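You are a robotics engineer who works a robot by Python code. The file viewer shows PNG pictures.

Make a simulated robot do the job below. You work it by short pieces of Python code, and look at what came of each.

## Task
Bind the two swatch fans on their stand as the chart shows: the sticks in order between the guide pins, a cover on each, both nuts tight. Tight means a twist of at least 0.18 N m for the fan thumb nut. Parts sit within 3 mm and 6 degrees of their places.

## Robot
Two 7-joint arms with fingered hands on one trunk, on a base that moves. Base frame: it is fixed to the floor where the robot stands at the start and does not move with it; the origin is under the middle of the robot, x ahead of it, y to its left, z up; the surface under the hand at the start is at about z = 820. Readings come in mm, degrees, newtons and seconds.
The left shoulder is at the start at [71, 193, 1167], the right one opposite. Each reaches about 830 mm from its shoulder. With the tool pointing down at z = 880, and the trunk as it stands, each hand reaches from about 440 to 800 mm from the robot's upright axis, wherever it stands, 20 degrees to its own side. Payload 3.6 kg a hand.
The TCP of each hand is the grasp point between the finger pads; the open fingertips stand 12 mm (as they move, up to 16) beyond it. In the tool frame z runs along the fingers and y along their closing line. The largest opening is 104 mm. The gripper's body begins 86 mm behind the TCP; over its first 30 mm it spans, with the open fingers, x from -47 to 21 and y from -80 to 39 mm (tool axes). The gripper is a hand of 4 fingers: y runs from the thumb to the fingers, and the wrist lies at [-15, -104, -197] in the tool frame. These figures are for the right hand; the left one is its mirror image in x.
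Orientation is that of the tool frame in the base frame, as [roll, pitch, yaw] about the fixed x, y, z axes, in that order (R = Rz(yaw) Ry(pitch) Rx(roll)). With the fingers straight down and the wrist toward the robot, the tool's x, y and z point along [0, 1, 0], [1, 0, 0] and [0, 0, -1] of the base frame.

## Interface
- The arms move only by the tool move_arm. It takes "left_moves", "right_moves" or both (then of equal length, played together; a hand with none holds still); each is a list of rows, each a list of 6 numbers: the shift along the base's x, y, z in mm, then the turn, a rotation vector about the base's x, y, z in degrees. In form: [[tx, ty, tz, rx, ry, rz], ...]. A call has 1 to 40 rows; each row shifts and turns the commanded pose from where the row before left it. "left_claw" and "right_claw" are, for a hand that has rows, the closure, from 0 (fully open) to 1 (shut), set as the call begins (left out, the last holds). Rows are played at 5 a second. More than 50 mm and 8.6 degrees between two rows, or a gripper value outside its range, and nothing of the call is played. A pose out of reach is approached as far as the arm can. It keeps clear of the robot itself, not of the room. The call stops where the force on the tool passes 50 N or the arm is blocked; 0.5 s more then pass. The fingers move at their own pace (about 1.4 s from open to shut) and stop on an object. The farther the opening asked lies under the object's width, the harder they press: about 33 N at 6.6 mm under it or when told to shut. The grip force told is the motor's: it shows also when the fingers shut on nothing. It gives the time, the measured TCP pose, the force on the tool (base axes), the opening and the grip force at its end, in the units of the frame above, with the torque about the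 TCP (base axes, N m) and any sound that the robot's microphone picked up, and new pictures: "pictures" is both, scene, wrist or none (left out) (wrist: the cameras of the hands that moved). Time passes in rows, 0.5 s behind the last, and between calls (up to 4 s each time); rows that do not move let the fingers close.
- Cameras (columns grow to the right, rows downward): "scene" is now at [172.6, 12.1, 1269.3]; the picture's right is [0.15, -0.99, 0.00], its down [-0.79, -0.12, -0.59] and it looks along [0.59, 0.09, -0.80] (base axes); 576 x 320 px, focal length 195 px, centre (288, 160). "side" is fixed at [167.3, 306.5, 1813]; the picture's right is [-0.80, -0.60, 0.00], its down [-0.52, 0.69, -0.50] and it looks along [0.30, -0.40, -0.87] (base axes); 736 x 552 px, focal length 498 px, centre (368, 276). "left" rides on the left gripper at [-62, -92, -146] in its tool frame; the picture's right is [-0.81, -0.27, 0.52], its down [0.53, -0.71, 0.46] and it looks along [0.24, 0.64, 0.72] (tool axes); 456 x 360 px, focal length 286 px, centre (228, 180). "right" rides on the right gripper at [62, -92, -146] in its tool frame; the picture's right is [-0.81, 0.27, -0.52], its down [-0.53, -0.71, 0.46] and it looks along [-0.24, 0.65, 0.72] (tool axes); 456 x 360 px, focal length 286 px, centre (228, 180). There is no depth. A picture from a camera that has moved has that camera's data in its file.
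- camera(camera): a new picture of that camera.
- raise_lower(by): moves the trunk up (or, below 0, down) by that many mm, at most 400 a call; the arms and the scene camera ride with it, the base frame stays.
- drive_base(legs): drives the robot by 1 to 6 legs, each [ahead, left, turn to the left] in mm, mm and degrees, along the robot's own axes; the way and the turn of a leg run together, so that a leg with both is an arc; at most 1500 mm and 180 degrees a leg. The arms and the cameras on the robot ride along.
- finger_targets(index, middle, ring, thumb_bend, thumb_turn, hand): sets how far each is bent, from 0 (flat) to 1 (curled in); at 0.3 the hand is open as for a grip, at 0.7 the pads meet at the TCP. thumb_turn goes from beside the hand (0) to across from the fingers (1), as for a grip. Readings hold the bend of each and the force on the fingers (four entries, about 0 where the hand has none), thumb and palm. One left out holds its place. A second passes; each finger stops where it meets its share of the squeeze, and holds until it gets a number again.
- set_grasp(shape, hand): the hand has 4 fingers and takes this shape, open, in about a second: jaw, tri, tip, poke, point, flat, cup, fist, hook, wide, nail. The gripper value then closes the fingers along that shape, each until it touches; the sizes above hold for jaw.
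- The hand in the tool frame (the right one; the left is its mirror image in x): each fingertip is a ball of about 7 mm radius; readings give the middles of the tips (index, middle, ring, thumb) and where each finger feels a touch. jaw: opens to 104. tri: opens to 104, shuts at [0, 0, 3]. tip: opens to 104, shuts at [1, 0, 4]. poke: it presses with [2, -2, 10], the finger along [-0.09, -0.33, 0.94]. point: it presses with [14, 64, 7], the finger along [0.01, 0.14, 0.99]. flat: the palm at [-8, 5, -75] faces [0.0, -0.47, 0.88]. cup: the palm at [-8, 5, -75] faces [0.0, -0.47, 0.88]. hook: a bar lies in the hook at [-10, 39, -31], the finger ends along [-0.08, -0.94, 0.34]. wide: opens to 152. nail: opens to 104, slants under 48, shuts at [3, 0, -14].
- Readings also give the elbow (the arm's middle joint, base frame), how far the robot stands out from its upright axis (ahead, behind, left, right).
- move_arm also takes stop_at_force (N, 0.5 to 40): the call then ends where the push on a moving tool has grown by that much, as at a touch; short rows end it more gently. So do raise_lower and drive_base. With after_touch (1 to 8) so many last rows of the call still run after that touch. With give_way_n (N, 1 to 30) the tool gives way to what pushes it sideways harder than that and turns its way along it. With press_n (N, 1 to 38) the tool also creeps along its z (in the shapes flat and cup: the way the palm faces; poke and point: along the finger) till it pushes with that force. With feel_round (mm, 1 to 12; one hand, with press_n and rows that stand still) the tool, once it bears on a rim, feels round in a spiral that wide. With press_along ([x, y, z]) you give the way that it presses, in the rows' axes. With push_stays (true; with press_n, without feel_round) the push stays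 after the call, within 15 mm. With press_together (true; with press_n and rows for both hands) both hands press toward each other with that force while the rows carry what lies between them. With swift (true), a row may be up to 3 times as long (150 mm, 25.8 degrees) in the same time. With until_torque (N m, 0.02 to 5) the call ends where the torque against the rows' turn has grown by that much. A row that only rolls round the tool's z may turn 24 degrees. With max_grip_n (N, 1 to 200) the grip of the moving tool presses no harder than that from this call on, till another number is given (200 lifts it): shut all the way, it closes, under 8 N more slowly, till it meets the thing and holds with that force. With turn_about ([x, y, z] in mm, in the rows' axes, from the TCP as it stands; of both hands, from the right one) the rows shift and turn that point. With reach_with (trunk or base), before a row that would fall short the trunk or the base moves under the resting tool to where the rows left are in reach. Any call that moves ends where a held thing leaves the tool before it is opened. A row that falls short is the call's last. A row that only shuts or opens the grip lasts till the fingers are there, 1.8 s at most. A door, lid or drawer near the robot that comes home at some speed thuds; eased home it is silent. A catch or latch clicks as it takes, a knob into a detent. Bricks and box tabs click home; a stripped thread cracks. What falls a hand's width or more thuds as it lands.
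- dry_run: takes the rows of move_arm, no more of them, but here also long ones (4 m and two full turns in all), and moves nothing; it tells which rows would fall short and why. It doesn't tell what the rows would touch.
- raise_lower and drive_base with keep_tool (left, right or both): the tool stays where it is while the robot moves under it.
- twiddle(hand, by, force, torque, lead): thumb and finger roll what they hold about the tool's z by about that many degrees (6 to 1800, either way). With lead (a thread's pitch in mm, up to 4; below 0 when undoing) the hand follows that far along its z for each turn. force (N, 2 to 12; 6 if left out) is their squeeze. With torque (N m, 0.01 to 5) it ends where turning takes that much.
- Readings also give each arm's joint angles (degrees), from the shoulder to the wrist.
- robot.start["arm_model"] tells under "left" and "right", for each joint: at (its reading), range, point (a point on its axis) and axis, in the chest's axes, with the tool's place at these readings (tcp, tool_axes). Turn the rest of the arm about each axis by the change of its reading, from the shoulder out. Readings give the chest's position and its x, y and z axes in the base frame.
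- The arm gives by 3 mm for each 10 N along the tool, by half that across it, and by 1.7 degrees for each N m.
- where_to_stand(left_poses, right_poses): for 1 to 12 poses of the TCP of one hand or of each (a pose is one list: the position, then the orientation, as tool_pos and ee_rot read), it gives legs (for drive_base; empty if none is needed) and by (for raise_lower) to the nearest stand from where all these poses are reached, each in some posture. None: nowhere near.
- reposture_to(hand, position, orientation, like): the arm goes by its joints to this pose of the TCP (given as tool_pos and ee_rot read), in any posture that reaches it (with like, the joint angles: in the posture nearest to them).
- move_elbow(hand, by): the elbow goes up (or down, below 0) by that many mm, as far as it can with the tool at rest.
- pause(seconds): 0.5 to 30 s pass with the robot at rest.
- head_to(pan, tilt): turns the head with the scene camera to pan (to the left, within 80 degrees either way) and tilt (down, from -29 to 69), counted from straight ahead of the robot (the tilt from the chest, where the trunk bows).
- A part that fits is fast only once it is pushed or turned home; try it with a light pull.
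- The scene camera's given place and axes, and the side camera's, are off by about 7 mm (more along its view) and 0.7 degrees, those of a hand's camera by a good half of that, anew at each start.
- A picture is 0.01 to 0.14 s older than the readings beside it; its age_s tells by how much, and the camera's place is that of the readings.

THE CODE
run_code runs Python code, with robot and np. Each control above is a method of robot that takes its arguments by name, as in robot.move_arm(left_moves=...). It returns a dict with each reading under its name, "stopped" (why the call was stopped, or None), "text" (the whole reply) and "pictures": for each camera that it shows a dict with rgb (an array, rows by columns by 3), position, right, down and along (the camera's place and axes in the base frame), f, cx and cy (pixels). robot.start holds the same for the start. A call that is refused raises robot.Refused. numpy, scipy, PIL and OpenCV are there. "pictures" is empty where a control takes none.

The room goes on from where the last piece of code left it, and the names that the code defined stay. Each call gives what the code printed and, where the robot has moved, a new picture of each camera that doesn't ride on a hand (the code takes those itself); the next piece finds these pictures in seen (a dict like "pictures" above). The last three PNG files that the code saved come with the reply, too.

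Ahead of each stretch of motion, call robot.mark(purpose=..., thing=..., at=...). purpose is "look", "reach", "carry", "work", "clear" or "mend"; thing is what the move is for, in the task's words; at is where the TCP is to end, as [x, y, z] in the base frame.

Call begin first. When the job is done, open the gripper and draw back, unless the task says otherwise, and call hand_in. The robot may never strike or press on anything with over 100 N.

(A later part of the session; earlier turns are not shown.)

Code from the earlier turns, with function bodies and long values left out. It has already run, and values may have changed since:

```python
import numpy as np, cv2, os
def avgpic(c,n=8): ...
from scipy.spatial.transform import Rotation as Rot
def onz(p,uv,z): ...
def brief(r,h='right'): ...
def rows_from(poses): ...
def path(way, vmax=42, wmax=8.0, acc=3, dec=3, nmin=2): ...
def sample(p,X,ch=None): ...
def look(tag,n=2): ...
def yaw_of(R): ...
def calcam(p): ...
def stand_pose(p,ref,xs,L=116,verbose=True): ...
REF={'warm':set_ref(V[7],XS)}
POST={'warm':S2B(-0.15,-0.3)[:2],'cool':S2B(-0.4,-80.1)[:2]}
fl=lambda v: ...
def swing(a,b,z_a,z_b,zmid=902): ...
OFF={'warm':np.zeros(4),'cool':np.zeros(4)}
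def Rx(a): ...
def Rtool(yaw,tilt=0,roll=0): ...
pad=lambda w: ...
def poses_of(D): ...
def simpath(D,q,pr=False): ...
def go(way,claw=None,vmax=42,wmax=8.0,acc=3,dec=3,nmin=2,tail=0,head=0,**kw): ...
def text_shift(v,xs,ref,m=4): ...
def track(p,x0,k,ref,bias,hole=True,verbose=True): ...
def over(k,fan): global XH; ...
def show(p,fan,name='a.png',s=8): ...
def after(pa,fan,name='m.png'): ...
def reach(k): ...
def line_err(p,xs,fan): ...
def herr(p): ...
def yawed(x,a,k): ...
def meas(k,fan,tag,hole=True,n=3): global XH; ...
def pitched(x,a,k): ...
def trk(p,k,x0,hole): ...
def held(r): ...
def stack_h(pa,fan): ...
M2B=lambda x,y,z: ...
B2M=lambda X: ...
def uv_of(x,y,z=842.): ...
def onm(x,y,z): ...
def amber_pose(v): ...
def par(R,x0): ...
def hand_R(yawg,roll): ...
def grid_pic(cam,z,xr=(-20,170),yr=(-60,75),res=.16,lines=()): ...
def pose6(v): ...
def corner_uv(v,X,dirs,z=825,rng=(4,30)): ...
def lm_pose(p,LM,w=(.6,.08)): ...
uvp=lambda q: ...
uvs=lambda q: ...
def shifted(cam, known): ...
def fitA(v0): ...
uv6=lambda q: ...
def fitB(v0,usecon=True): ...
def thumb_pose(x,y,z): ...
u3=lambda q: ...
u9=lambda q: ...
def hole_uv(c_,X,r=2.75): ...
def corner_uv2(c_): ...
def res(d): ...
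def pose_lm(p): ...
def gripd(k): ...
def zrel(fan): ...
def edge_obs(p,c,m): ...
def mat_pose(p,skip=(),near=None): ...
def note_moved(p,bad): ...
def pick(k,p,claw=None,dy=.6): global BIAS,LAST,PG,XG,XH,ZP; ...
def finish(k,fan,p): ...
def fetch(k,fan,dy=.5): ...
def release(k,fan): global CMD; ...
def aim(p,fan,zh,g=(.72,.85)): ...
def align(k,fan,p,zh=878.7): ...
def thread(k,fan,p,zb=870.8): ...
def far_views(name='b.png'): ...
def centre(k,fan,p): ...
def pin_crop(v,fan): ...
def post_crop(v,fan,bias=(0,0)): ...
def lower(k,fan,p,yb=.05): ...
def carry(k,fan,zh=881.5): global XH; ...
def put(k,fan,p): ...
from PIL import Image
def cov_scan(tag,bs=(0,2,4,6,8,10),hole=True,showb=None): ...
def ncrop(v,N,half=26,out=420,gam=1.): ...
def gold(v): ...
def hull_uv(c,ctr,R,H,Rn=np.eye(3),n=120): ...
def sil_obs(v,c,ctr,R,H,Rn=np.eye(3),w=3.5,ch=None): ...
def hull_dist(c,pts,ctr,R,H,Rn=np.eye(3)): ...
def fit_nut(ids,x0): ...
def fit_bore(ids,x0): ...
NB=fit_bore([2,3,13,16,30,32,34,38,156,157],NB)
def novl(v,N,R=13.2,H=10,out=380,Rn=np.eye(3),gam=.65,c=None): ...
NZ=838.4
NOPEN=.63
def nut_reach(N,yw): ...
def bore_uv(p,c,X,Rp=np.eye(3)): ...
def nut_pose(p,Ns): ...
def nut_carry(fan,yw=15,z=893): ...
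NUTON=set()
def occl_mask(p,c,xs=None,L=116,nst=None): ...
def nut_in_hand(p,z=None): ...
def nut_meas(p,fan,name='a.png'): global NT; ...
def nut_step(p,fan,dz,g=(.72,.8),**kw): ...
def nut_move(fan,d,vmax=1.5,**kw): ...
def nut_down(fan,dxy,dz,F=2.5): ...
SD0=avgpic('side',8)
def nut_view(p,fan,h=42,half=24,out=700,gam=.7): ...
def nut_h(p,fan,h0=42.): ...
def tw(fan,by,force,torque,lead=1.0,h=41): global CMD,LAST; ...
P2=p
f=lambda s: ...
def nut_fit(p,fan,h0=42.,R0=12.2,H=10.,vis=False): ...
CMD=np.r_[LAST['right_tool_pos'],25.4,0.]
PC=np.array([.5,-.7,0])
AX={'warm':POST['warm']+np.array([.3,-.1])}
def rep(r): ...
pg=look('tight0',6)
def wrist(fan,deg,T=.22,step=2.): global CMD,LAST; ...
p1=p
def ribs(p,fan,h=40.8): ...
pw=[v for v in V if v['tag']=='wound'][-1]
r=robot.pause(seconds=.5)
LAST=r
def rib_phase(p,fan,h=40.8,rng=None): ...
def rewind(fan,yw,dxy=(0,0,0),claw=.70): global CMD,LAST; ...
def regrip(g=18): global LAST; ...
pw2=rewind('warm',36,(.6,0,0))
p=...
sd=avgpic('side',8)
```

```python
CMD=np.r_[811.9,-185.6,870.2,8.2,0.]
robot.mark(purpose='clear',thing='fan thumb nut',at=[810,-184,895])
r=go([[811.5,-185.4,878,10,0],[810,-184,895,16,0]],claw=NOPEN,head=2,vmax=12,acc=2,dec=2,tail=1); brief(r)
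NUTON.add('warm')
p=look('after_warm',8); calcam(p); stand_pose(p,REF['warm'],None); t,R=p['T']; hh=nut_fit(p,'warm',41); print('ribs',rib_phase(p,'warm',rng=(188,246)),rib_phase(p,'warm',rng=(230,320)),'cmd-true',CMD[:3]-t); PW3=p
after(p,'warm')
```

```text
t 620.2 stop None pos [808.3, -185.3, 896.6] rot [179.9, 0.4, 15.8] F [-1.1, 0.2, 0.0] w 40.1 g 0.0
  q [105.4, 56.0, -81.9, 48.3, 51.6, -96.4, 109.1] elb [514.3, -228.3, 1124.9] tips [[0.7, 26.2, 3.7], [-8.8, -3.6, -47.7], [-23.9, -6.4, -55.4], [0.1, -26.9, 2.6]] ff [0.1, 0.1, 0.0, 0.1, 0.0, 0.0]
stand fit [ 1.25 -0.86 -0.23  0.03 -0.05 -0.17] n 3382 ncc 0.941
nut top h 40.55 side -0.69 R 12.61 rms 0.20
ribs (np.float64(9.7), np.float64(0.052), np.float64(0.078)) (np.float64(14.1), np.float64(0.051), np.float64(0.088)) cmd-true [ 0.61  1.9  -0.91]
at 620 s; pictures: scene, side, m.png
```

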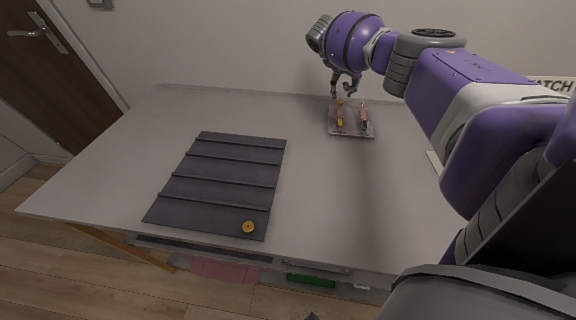

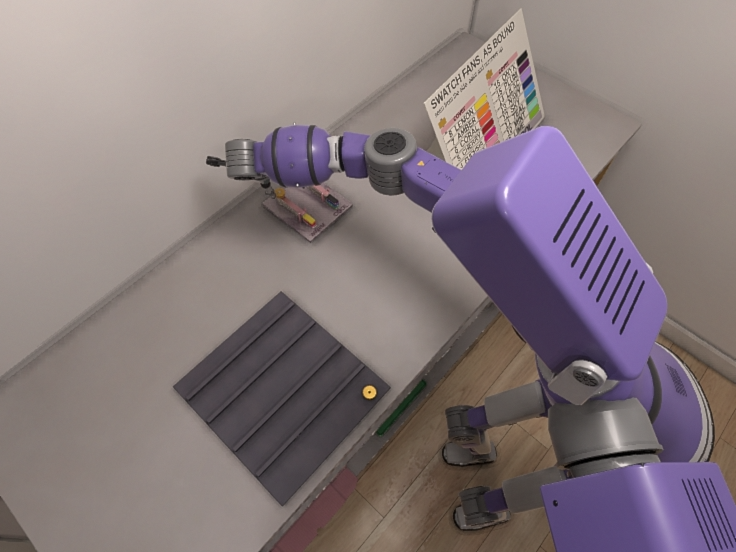

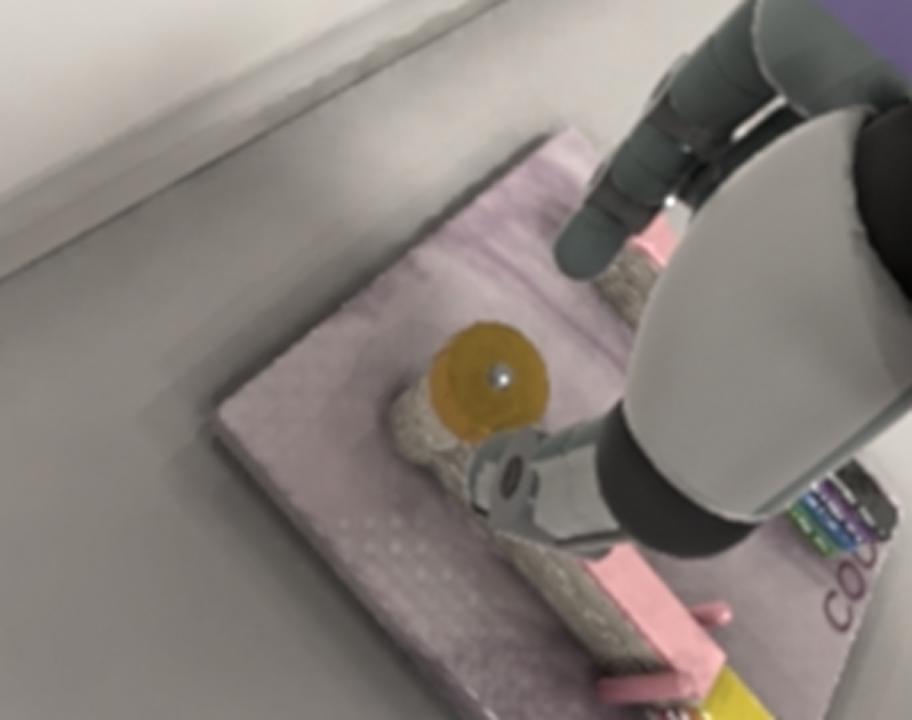

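```python
for yw in (80,86,92,98,104):
    t=NB-Rtool(yw)@[.5,-.5,0]; hv=[t[0],t[1],860,yw,0]; way=swing(CMD,hv,903,884,906)+[hv,[t[0],t[1],838,yw,0]]
    D=path([pad(CMD)]+[pad(w) for w in way]); tx=robot.dry_run(right_moves=rows_from(poses_of(D)))['text'].split('\n')[0]; o=simpath(D,LAST['right_joint angles'])
    print(yw,len(D),np.round(o[-1][0]),np.round(o[-1][3]),'cl',round(min(x[1] for x in o)),tx[:200])
```

```text
80 17 [ 112.   22. -115.  134.   59. -111.  169.] [ 489.  -47. 1121.] cl 170 every row is in reach
86 17 [ 113.   23. -116.  136.   55. -110.  164.] [ 492.  -51. 1124.] cl 169 every row is in reach
92 17 [ 112.   24. -116.  138.   50. -110.  158.] [ 495.  -61. 1119.] cl 168 every row is in reach
98 17 [ 110.   27. -116.  140.   45. -111.  151.] [ 499.  -75. 1111.] cl 166 every row is in reach
104 17 [ 106.   30. -113.  141.   39. -111.  142.] [ 502.  -92. 1096.] cl 165 right hand would fall short: row 13 (row 13: joint 4 at its end (1 is at the shoulder); short by 20.0 mm and 4.0 degrees; another posture of the arm reaches the last pose; with reach_with the robot lo
at 620 s; pictures: scene, side
```

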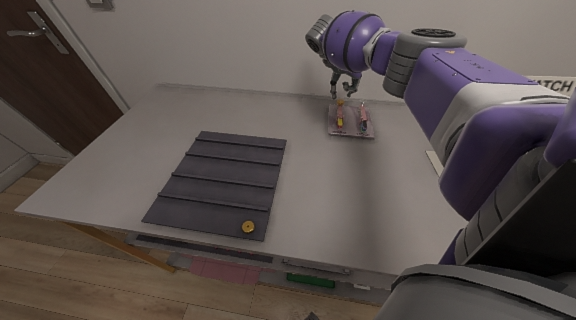

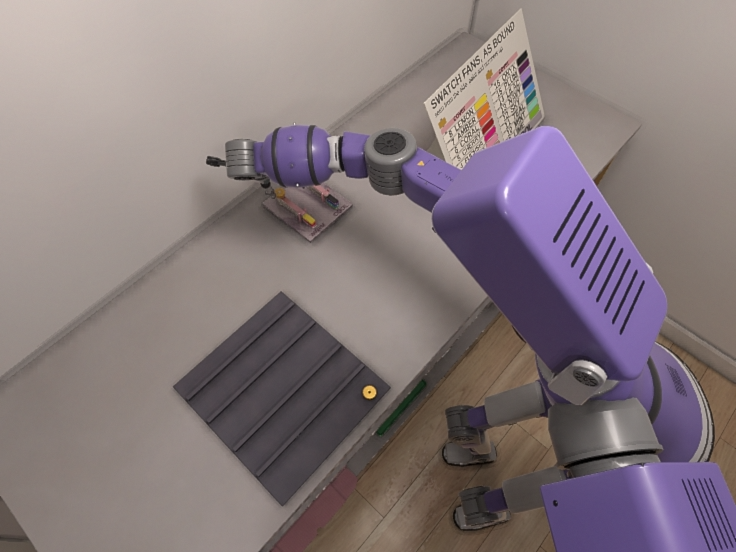

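```python
p=nut_reach(NB,88); nut_pose(p,[NB]); print(Rot.from_matrix(p['T'][1]).as_euler('xyz',degrees=True))
Image.fromarray(np.hstack([cv2.resize(p['rgb'],(760,600),interpolation=cv2.INTER_CUBIC),novl(p,NB,out=600)])).save('a.png')
```

```text
[ 114.   24. -113.  139.   58. -112.  162.]
t 623.8 stop None pos [345.7, 70.7, 859.4] rot [179.8, 0.3, 87.7] F [0.4, 0.1, 0.0] w 40.1 g 0.1
  q [114.2, 23.6, -113.9, 138.3, 57.6, -111.9, 162.3] elb [493.9, -55.5, 1136.2] tips [[0.7, 26.2, 3.7], [-8.8, -3.6, -47.7], [-23.9, -6.4, -55.4], [0.1, -26.9, 2.6]] ff [0.1, 0.0, 0.0, 0.0, 0.1, 0.0]
bore [-0.69  0.91  0.  ] r 2.49 e 0.12
fit [ 0.68 -0.91 -0.07 -0.   -0.   -0.  ] 1 [] tool [346.43  70.04 859.28] reading [345.7, 70.7, 859.4] cmd [346.61  71.66 860.    88.     0.  ]
[179.77   0.32  87.73]
at 624 s; pictures: scene, side, a.png
```

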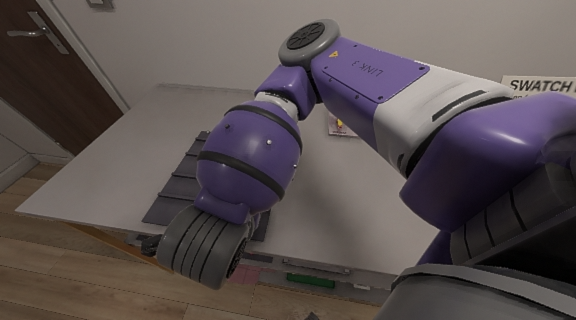

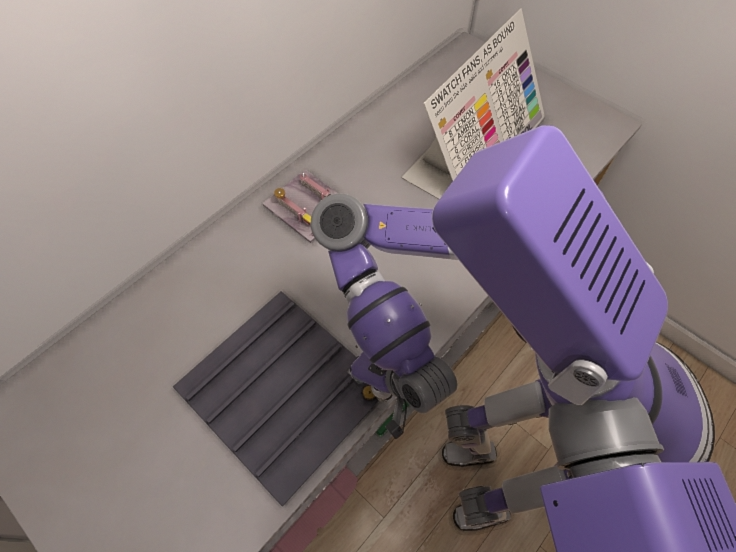

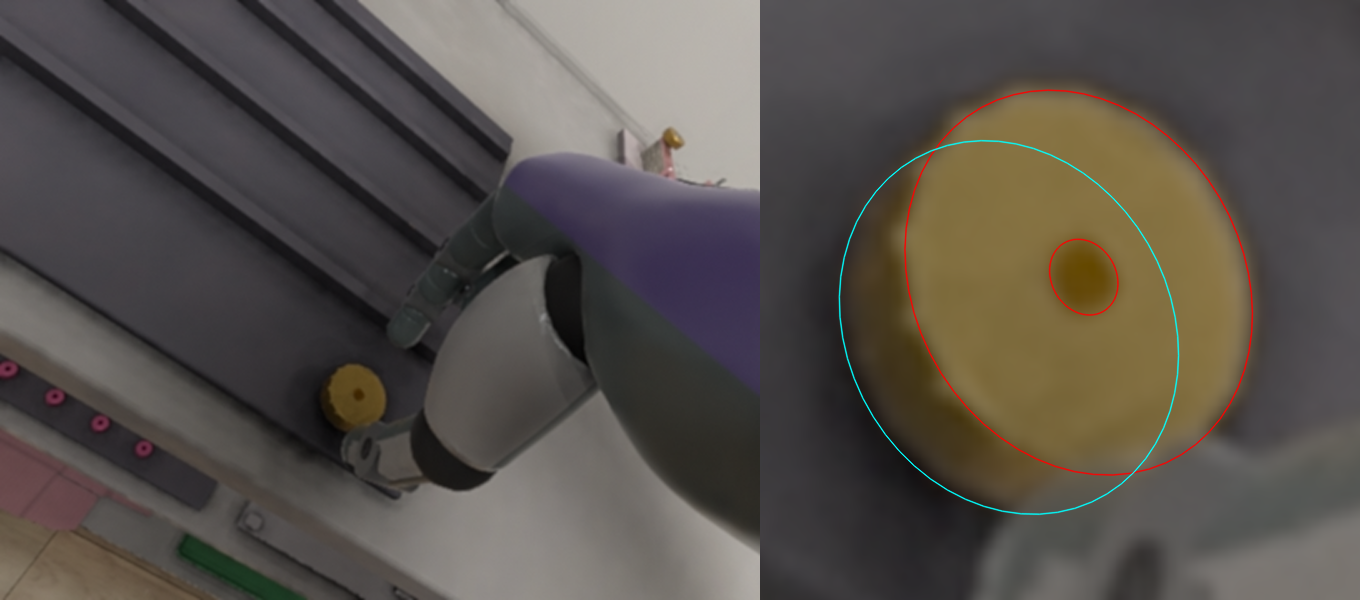

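```python
t,R=p['T']; tt=NB-R@[.5,-.7,0]; d=tt-t; d[:2]*=.7; tgt=np.r_[CMD[:2]+d[:2],838.2,CMD[3],0]; print(d)
r=go([tgt+[0,0,11,0,0],tgt],vmax=6,wmax=4,acc=2,dec=3,tail=1,stop_at_force=3); brief(r)
p=look('at_nut',4); nut_pose(p,[NB]); t,R=p['T']; e=R.T@(NB-t); print('nut in tool',e)
zp=(t[2]+LAST['right_tool_pos'][2])/2-NZ
if -1<zp<1.3 and not r['stopped'] and abs(e[0]-.5)<1.8:
    r=robot.move_arm(right_moves=[[0]*6],right_claw=1.0,max_grip_n=8); LAST=r; brief(r); print(r['right_touch'],r.get('right_mean force'))
    p=look('grip_nut',6); calcam(p); PGN2=p; NT=np.array([.2,-1.2,zp]); print(zp,nut_in_hand(p))
Image.fromarray(np.hstack([cv2.resize(p['rgb'],(760,600),interpolation=cv2.INTER_CUBIC),novl(p,NB,out=600)])).save('a.png')
```

```text
[  0.27   1.13 -20.87]
t 625.6 stop None pos [347.1, 72.5, 839.3] rot [-180.0, 0.4, 87.8] F [-0.2, 0.6, -0.1] w 40.1 g 0.0
  q [112.9, 23.1, -116.9, 136.1, 54.4, -109.7, 162.4] elb [491.6, -53.6, 1124.1] tips [[0.7, 26.2, 3.7], [-8.8, -3.6, -47.7], [-23.9, -6.4, -55.4], [0.1, -26.9, 2.6]] ff [0.0, 0.1, 0.0, 0.0, 0.0, 0.0]
bore [0.84 0.51 0.  ] r 2.54 e 0.07
fit [-0.58 -0.67 -0.34 -0.    0.    0.  ] 1 [] tool [346.63  71.66 838.93] reading [347.1, 72.5, 839.3] cmd [346.87  72.78 838.2   88.     0.  ]
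nut in tool [ 0.49 -0.52  0.53]
t 626.9 stop None pos [347.1, 72.5, 839.6] rot [179.9, 0.4, 87.8] F [-0.2, 0.4, 0.7] w 22.2 g 8.0
  q [112.9, 23.1, -116.9, 136.2, 54.4, -109.8, 162.4] elb [491.6, -53.6, 1124.1] tips [[-0.6, 17.9, 4.4], [-8.6, -3.5, -48.9], [-25.0, -6.9, -56.5], [-0.3, -18.0, 3.2]] ff [4.1, 0.1, 0.1, 0.1, 3.9, 0.0]
[[-0.9, 13.3, 4.1], None, None, [1.9, -13.4, 2.7]] [-0.23, 0.0, 0.17]
0.7151169558275114 (array([0.47, 0.3 , 0.72]), np.float64(2.447817649366895), np.float64(0.1451193694395713))
at 627 s; pictures: scene, side, a.png
```

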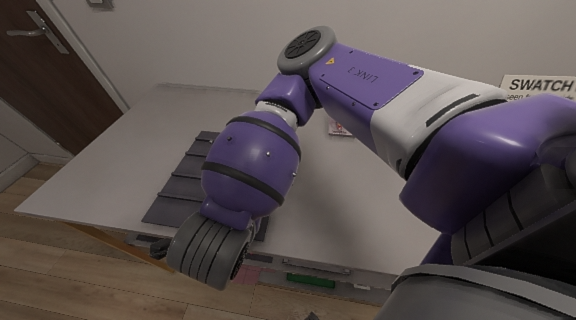

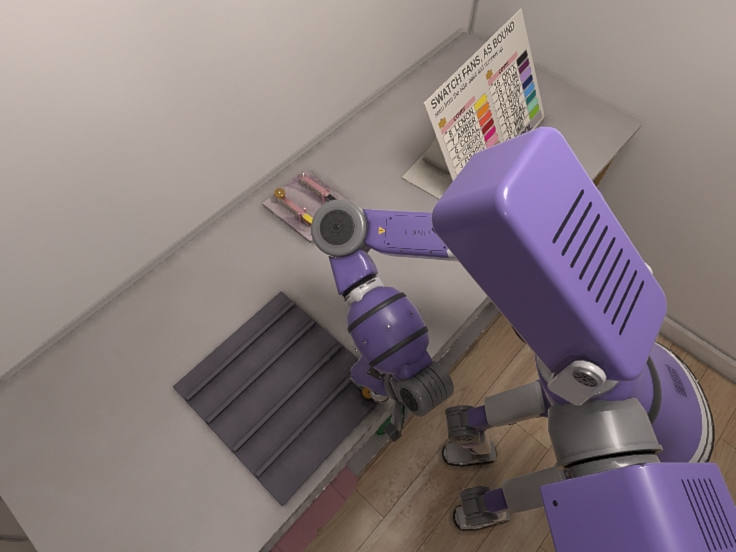

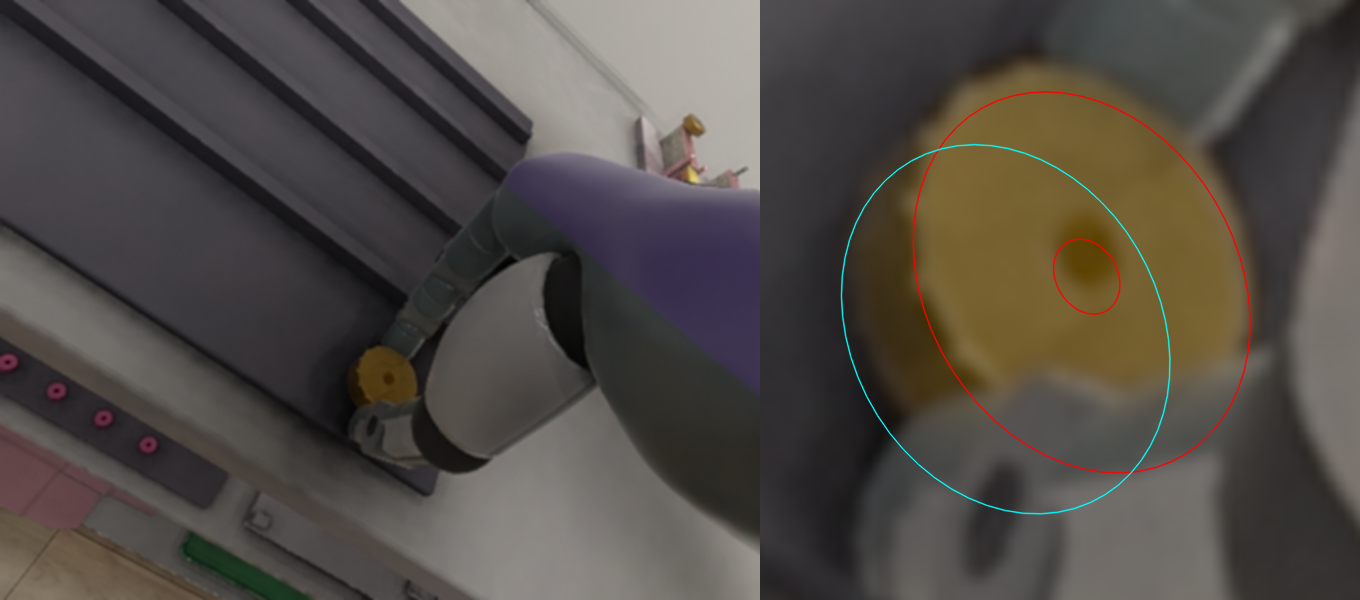

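```python
NT=np.array([.7,-.1,.6]); OFF['cool']=np.array([-1.0,1.3,-.5,0])
p=nut_carry('cool',yw=15,z=891); print(LAST['right_touch'],LAST["right joints allow a turn about the tool's z of"])
nut_meas(p,'cool')
```

```text
[ 122.   67. -114.   57.   67.  -86.  112.]
t 631.2 stop None pos [802.2, -267.2, 892.9] rot [-180.0, 0.4, 14.8] F [1.2, -0.6, -0.7] w 21.4 g 3.5
  q [127.8, 65.2, -125.5, 55.8, 73.2, -82.9, 112.5] elb [509.0, -280.0, 1172.6] tips [[-0.6, 17.9, 4.4], [-8.3, -2.4, -55.9], [-24.6, -5.6, -63.1], [-0.3, -18.0, 3.2]] ff [2.9, 0.0, 0.0, 0.0, 3.0, 0.0]
[[-1.9, 13.3, 4.4], None, None, [0.9, -12.3, 3.1]] [20.0, -140.0]
stand fit [-0.7  -0.59 -0.03 -0.02  0.01 -0.11] n 3320 ncc 0.940
bore in tool [0.48 0.09 0.6 ] r 2.50 e 0.08 touch mid [-0.5   0.5   3.75]
top [-0.4  -1.86 59.23] bottom [-0.46 -1.89 49.24] cmd-true [-0.27  2.47 -1.34] rpy [179.97   0.35  14.74]
at 631 s; pictures: scene, side, a.png
```

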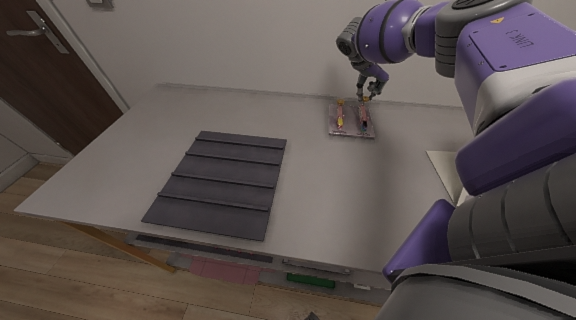

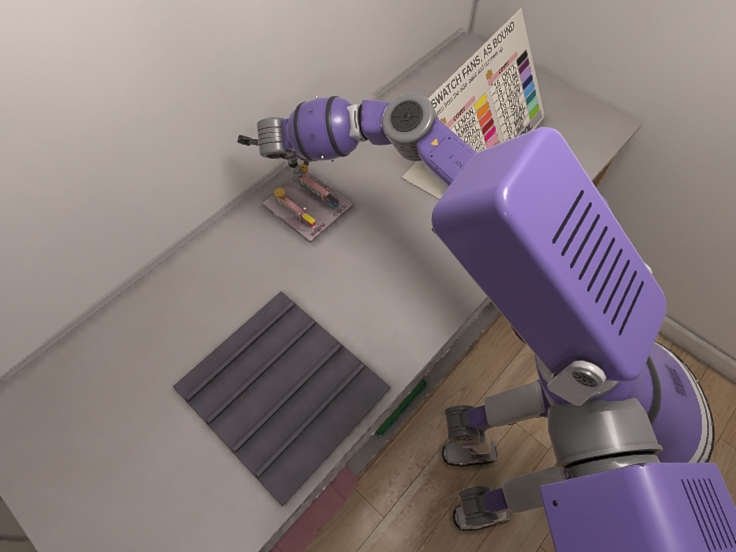

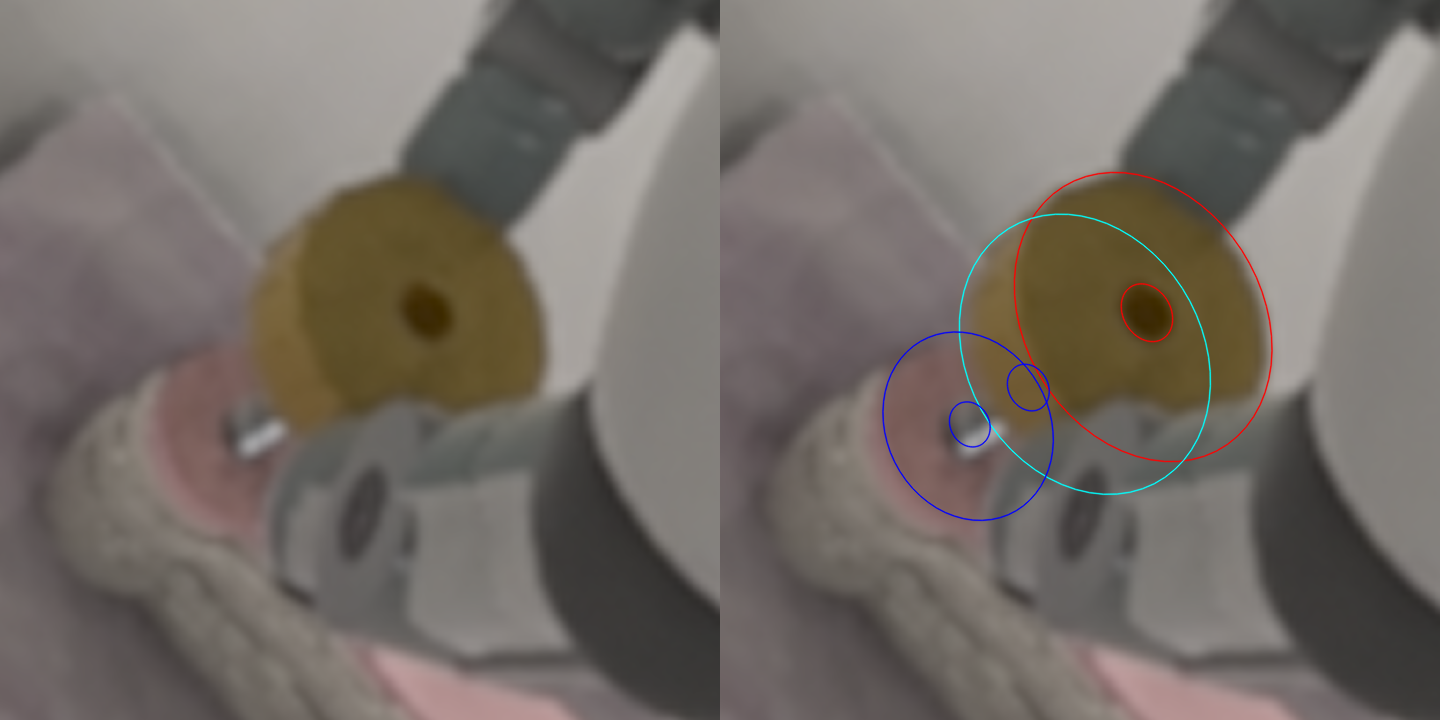

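```python
p=nut_move('cool',[-.1,1.35,-3.6],vmax=2.5)
```

```text
t 632.3 stop None pos [801.0, -265.2, 886.1] rot [179.9, 0.4, 14.8] F [0.7, 0.1, -0.1] w 21.4 g 3.9
  q [127.1, 64.9, -125.3, 55.6, 73.4, -82.5, 112.8] elb [509.5, -277.1, 1175.1] tips [[-0.6, 17.9, 4.4], [-8.5, -4.4, -55.3], [-24.5, -5.5, -63.3], [-0.3, -18.0, 3.2]] ff [2.9, 0.1, 0.1, 0.0, 2.9, 0.1]
[[-0.9, 12.7, 3.4], None, None, [0.7, -12.0, 2.6]] [-0.12, 0.46, -0.25] [0.02, 0.02, -0.02] []
stand fit [ 0.22 -1.35  0.8  -0.03 -0.02 -0.09] n 3289 ncc 0.941
bore in tool [0.54 0.05 0.6 ] r 2.51 e 0.07 touch mid [-0.1   0.35  3.  ]
top [-0.61 -0.63 54.64] bottom [-0.66 -0.67 44.64] cmd-true [-0.11  2.64 -0.34] rpy [179.88   0.3   14.71]
at 632 s; pictures: scene, side, a.png
```

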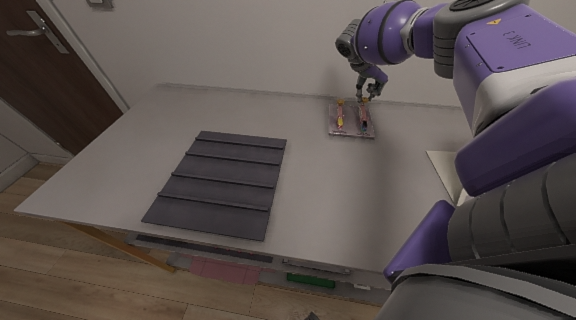

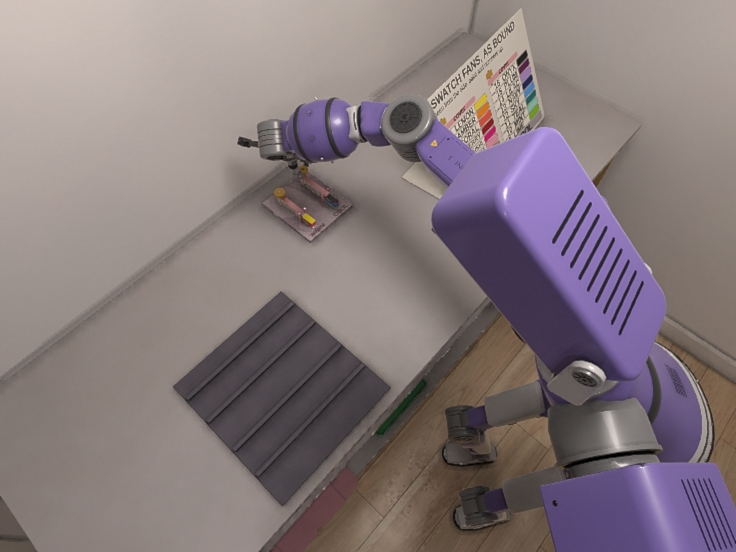

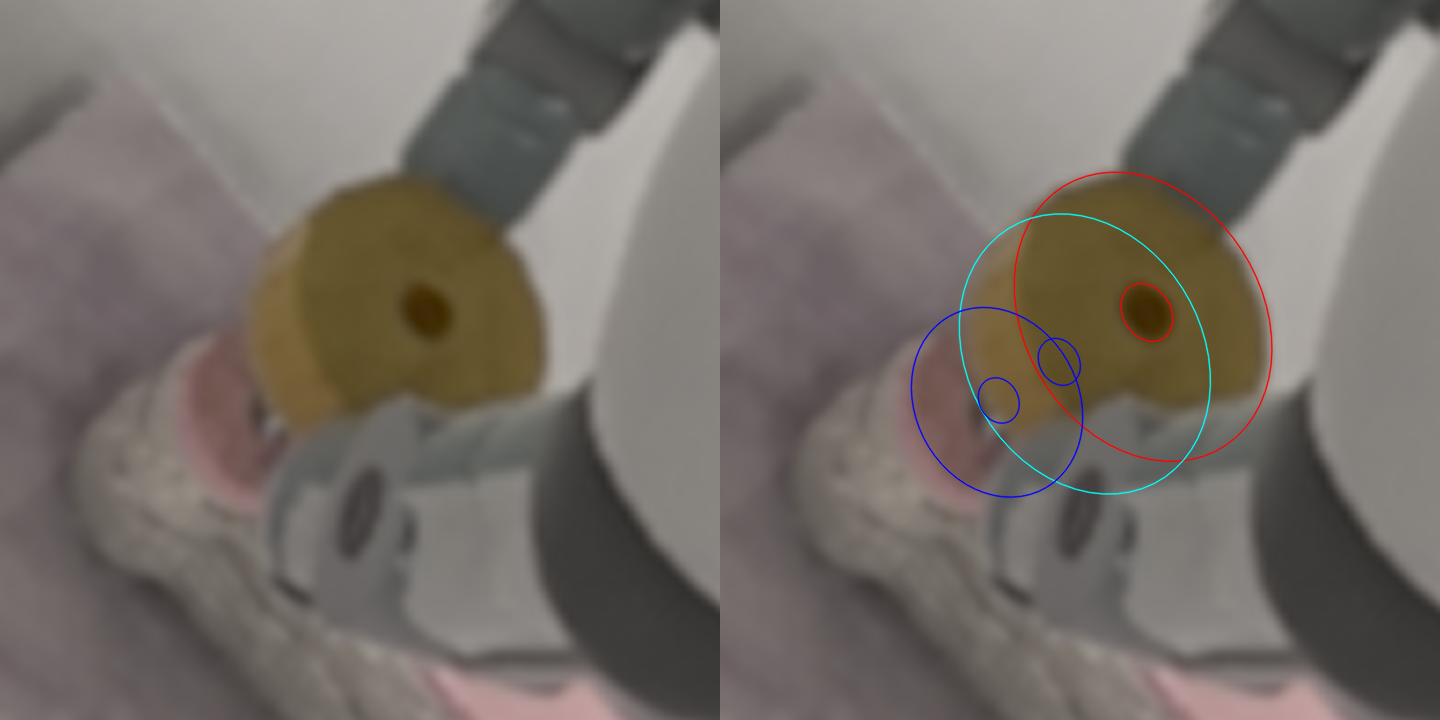

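```python
p=nut_down('cool',[.1,.4],14.5,F=2.0)
```

```text
STOPPED stopped in row 14 (right hand): the force on the tool changed by as much as was asked; the commanded pose now lies on the row's line, as far along as the tool got
t 635.6 stop stopped in row 14 (right hand): the force on the tool changed by as much as was asked; the commanded pose now lies on the row's line, as far along as the tool got pos [802.4, -264.8, 875.2] rot [179.9, 0.4, 14.8] F [-0.4, -0.5, 0.0] w 21.4 g 3.9
  q [124.8, 64.2, -124.9, 54.5, 73.9, -81.1, 113.4] elb [510.0, -272.0, 1169.5] tips [[-0.6, 17.9, 4.4], [-8.5, -4.4, -55.3], [-24.5, -5.5, -63.3], [-0.3, -18.0, 3.2]] ff [3.3, 0.0, 0.1, 0.1, 3.0, 0.0]
[[-1.6, 13.6, 3.0], None, None, [1.1, -11.1, 3.0]] None [0.0, -0.02, 0.01] [] [ 801.64 -263.89  875.21   15.      0.  ]
stand fit [-0.39 -0.96  0.38 -0.01  0.   -0.09] n 3099 ncc 0.941
bore in tool [0.42 0.36 0.6 ] r 2.89 e 0.11 touch mid [-0.25  1.25  3.  ]
top [-0.57  0.15 43.22] bottom [-0.62  0.12 33.22] cmd-true [-0.13  1.92 -0.61] rpy [179.91   0.34  14.7 ]
at 636 s; pictures: scene, side, a.png
```

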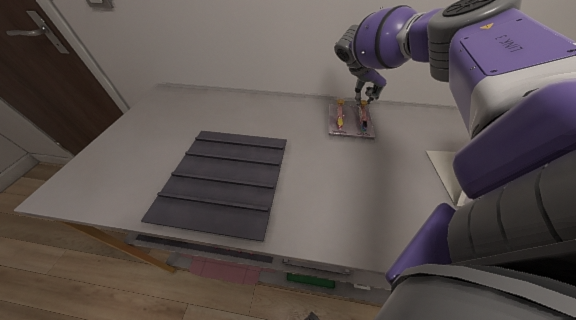

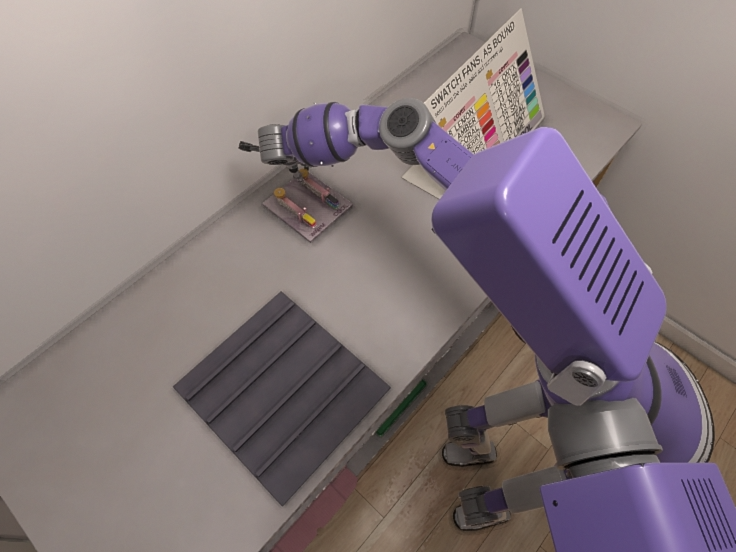

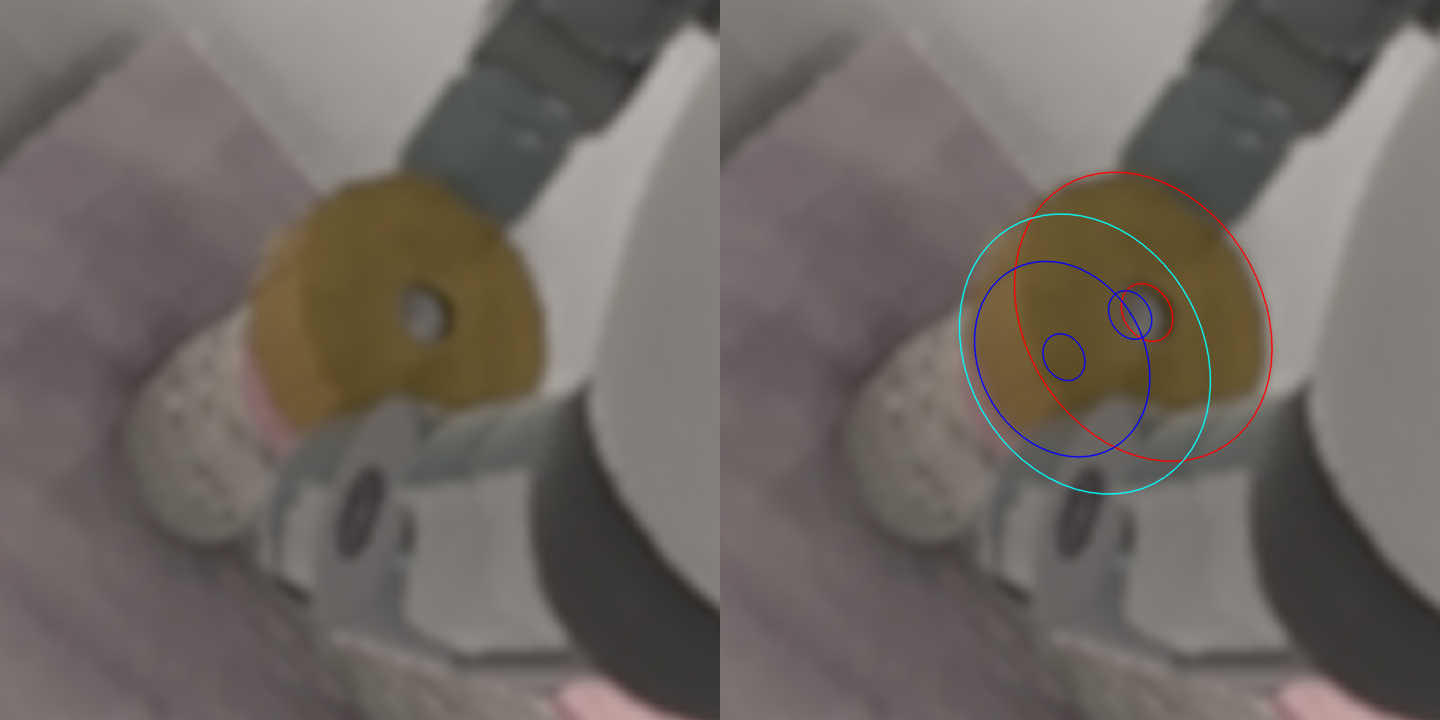

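```python
PCB=p; nut_fit(p,'cool',43)
robot.mark(purpose='work',thing='fan thumb nut',at=fl([CMD[0],CMD[1],CMD[2]-2.5]))
def tw(fan,by,force,torque,lead=1.0,h=41):
    global LAST,CMD
    kw={} if torque is None else {'torque':torque}
    r=robot.twiddle(hand='right',by=by,force=force,lead=lead,**kw); LAST=r
    print(r['stopped']); print('\n'.join(l for l in r['text'].split('\n') if not l.startswith(('left','trunk','robot x','stands','chest','head','right_el','right_sh','right_gr'))))
    p=look('tw',8); calcam(p); stand_pose(p,REF[fan],None); print('tool',p['T'][0],yaw_of(p['T'][1])); hh=nut_fit(p,fan,h); print('ribs',rib_phase(p,fan,hh,rng=(188,246)))
    Image.fromarray(np.hstack(nut_view(p,fan,hh,out=600))).save('a.png'); return p
p=tw('cool',720,7,.05,lead=2.0)
```

```text
nut top h 43.40 side -0.27 R 12.60 rms 0.31
None
t: 673.6
right_tool_pos: [800.5, -265.3, 871.6]
right_ee_rot: [-180.0, 0.4, 14.8]
right_ft_force: [0.7, 0.0, 0.9]
right_wrist_torque: [0.04, 0.03, -0.03]
right_width: 25.6
right_bend: [0.59, 0.94, 0.95, 0.64, 1.0]
right_finger forces: [0.0, 0.0, 0.1, 0.0, 0.0, 0.0]
right_fingertips: [[7.4, 20.5, 3.5], [-7.6, -3.9, -48.0], [-25.0, -7.7, -55.6], [-8.2, -19.8, 3.0]]
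right_joint angles: [124.1, 63.9, -124.8, 54.1, 74.1, -80.6, 113.4]
fingers rolled: 724.0
strokes: 19
stand fit [ 1.23 -1.06  0.37 -0.02 -0.03 -0.11] n 3066 ncc 0.939
tool [ 802.05 -265.86  871.85] 14.685308172905202
nut top h 41.03 side -0.49 R 12.63 rms 0.11
ribs (np.float64(2.6), np.float64(0.063), np.float64(0.034))
at 674 s; pictures: scene, side, a.png
```

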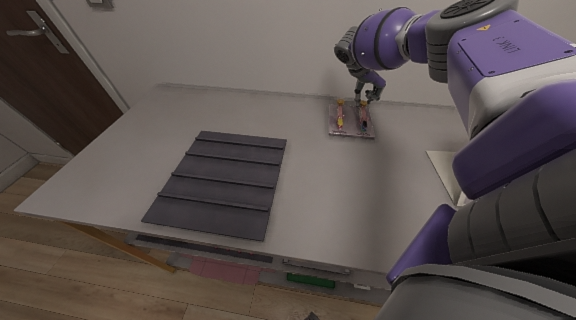

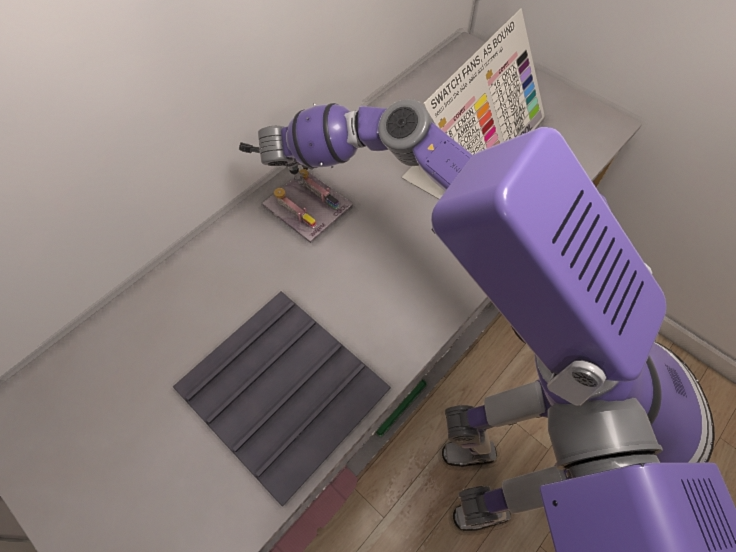

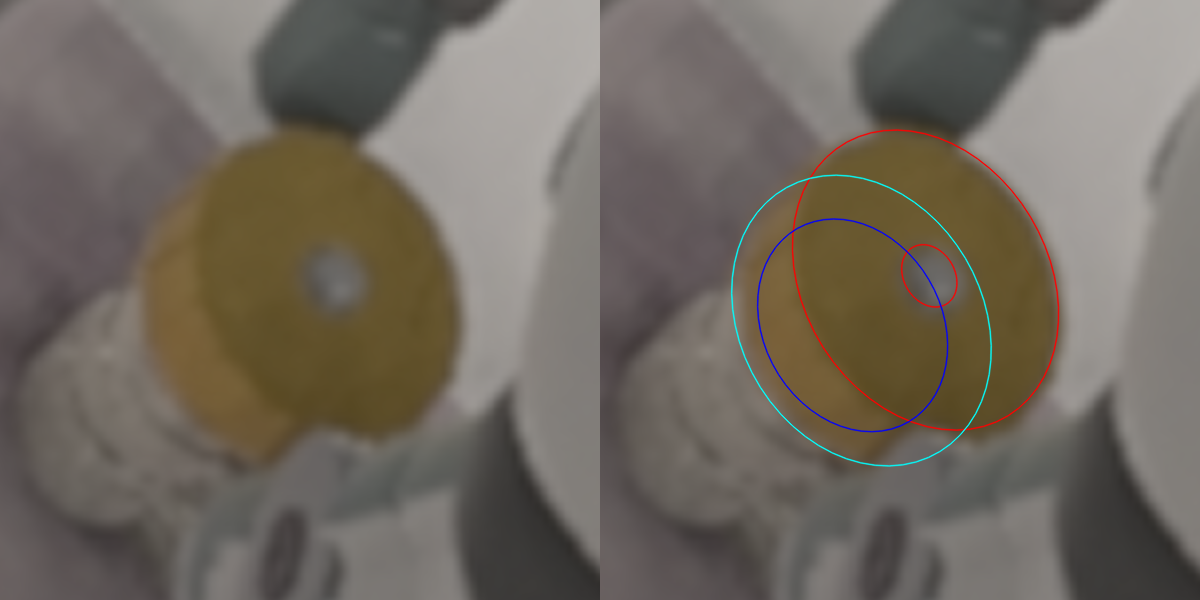

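```python
PC1=p; p=tw('cool',160,7,.05,lead=1.25)
```

```text
the twist at the wrist rose to the torque asked for
t: 684.7
right_tool_pos: [801.9, -265.0, 870.4]
right_ee_rot: [-180.0, 0.4, 14.8]
right_ft_force: [0.2, 0.0, 0.3]
right_mean force: [-0.35, 1.18, -0.02]
right_wrist_torque: [0.01, -0.02, -0.01]
right_width: 30.3
right_bend: [0.57, 0.92, 0.94, 0.6, 1.0]
right_finger forces: [0.1, 0.1, 0.0, 0.1, 0.0, 0.1]
right_fingertips: [[1.5, 22.6, 4.1], [-8.7, -2.2, -45.0], [-25.3, -6.4, -53.8], [-2.4, -21.9, 2.7]]
right_joint angles: [123.9, 63.8, -124.8, 53.9, 74.2, -80.5, 113.4]
fingers rolled: 145.0
strokes: 4
stopped: the twist at the wrist rose to the torque asked for
stand fit [ 0.   -1.17  0.76 -0.02 -0.   -0.11] n 2927 ncc 0.941
tool [ 802.24 -265.83  870.86] 14.700561072943827
nut top h 40.50 side -0.38 R 12.60 rms 0.10
ribs (np.float64(19.7), np.float64(0.085), np.float64(0.023))
at 685 s; pictures: scene, side, a.png
```

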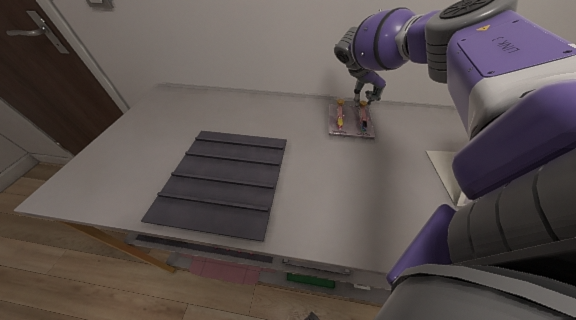

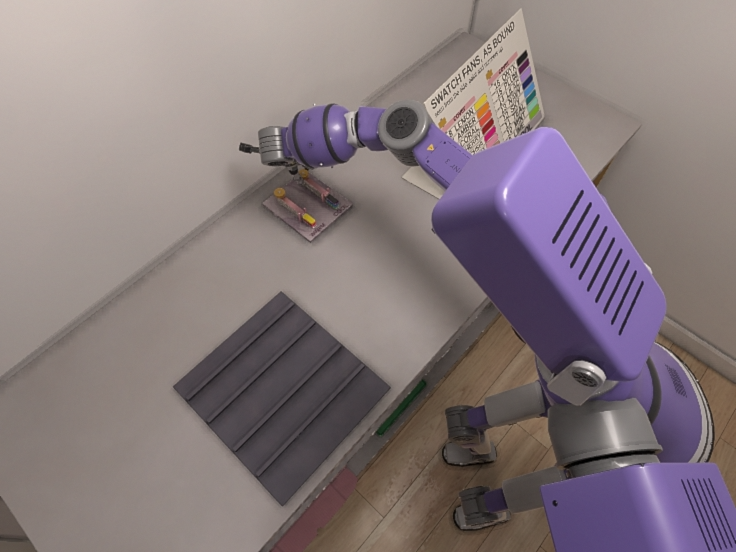

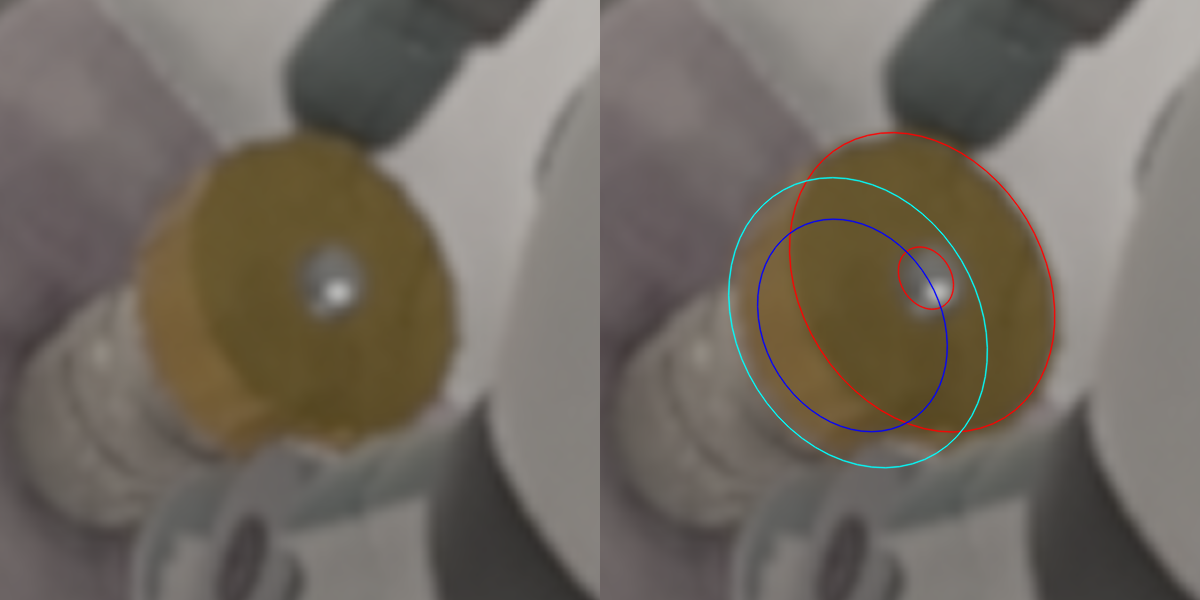

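```python
PC2=p; NUTON.add('cool'); t,R=p['T']
CMD=np.r_[801.9,-264.0,870.4,15,0.]
AX['cool']=POST['cool']+np.array([.3,-.1])
robot.mark(purpose='reach',thing='fan thumb nut',at=[803,-265,870.5])
r=go([[802,-264,880,17,0],[802.3,-264,898,38,0]],vmax=12,wmax=7,acc=2,dec=2); brief(r)
r=robot.set_grasp(shape='tri',hand='right'); LAST=r; brief(r); print(r['right_bend'])
p=look('tri',4); calcam(p); stand_pose(p,REF['cool'],None); t,R=p['T']; print('tool',t,yaw_of(R),CMD)
Image.fromarray(cv2.resize(np.clip(p['f32']*1.3,0,255).astype(np.uint8),None,fx=2.2,fy=2.2,interpolation=cv2.INTER_CUBIC)).save('m.png')
```

```text
t 686.1 stop None pos [801.9, -265.9, 897.6] rot [-179.9, 0.4, 37.9] F [-0.3, -1.0, 0.1] w 29.6 g 0.1
  q [127.8, 75.7, -118.1, 70.4, 60.5, -75.7, 98.1] elb [487.0, -328.9, 1175.5] tips [[0.1, 22.8, 4.4], [-9.2, -3.7, -47.1], [-25.1, -7.4, -55.1], [0.0, -22.5, 2.9]] ff [0.0, 0.1, 0.0, 0.0, 0.0, 0.0]
t 687.0 stop None pos [802.0, -265.4, 897.4] rot [-179.8, 0.4, 37.9] F [1.0, -0.9, -0.3] w 95.3 g 0.1
  q [127.8, 75.7, -118.1, 70.4, 60.6, -75.7, 98.1] elb [487.0, -328.9, 1175.5] tips [[8.1, 55.6, 4.5], [-8.7, 50.4, 4.8], [-25.1, -7.4, -55.1], [0.0, -56.0, 3.4]] ff [0.0, 0.1, 0.0, 0.0, 0.0, 0.1]
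[0.32, 0.36, 0.95, 0.33, 0.97]
stand fit [ 0.22 -1.19  0.47 -0.03 -0.02 -0.07] n 2473 ncc 0.958
tool [ 802.81 -266.08  897.82] 37.78919031646982 [ 802.3 -264.   898.    38.     0. ]
at 687 s; pictures: scene, side, m.png
```

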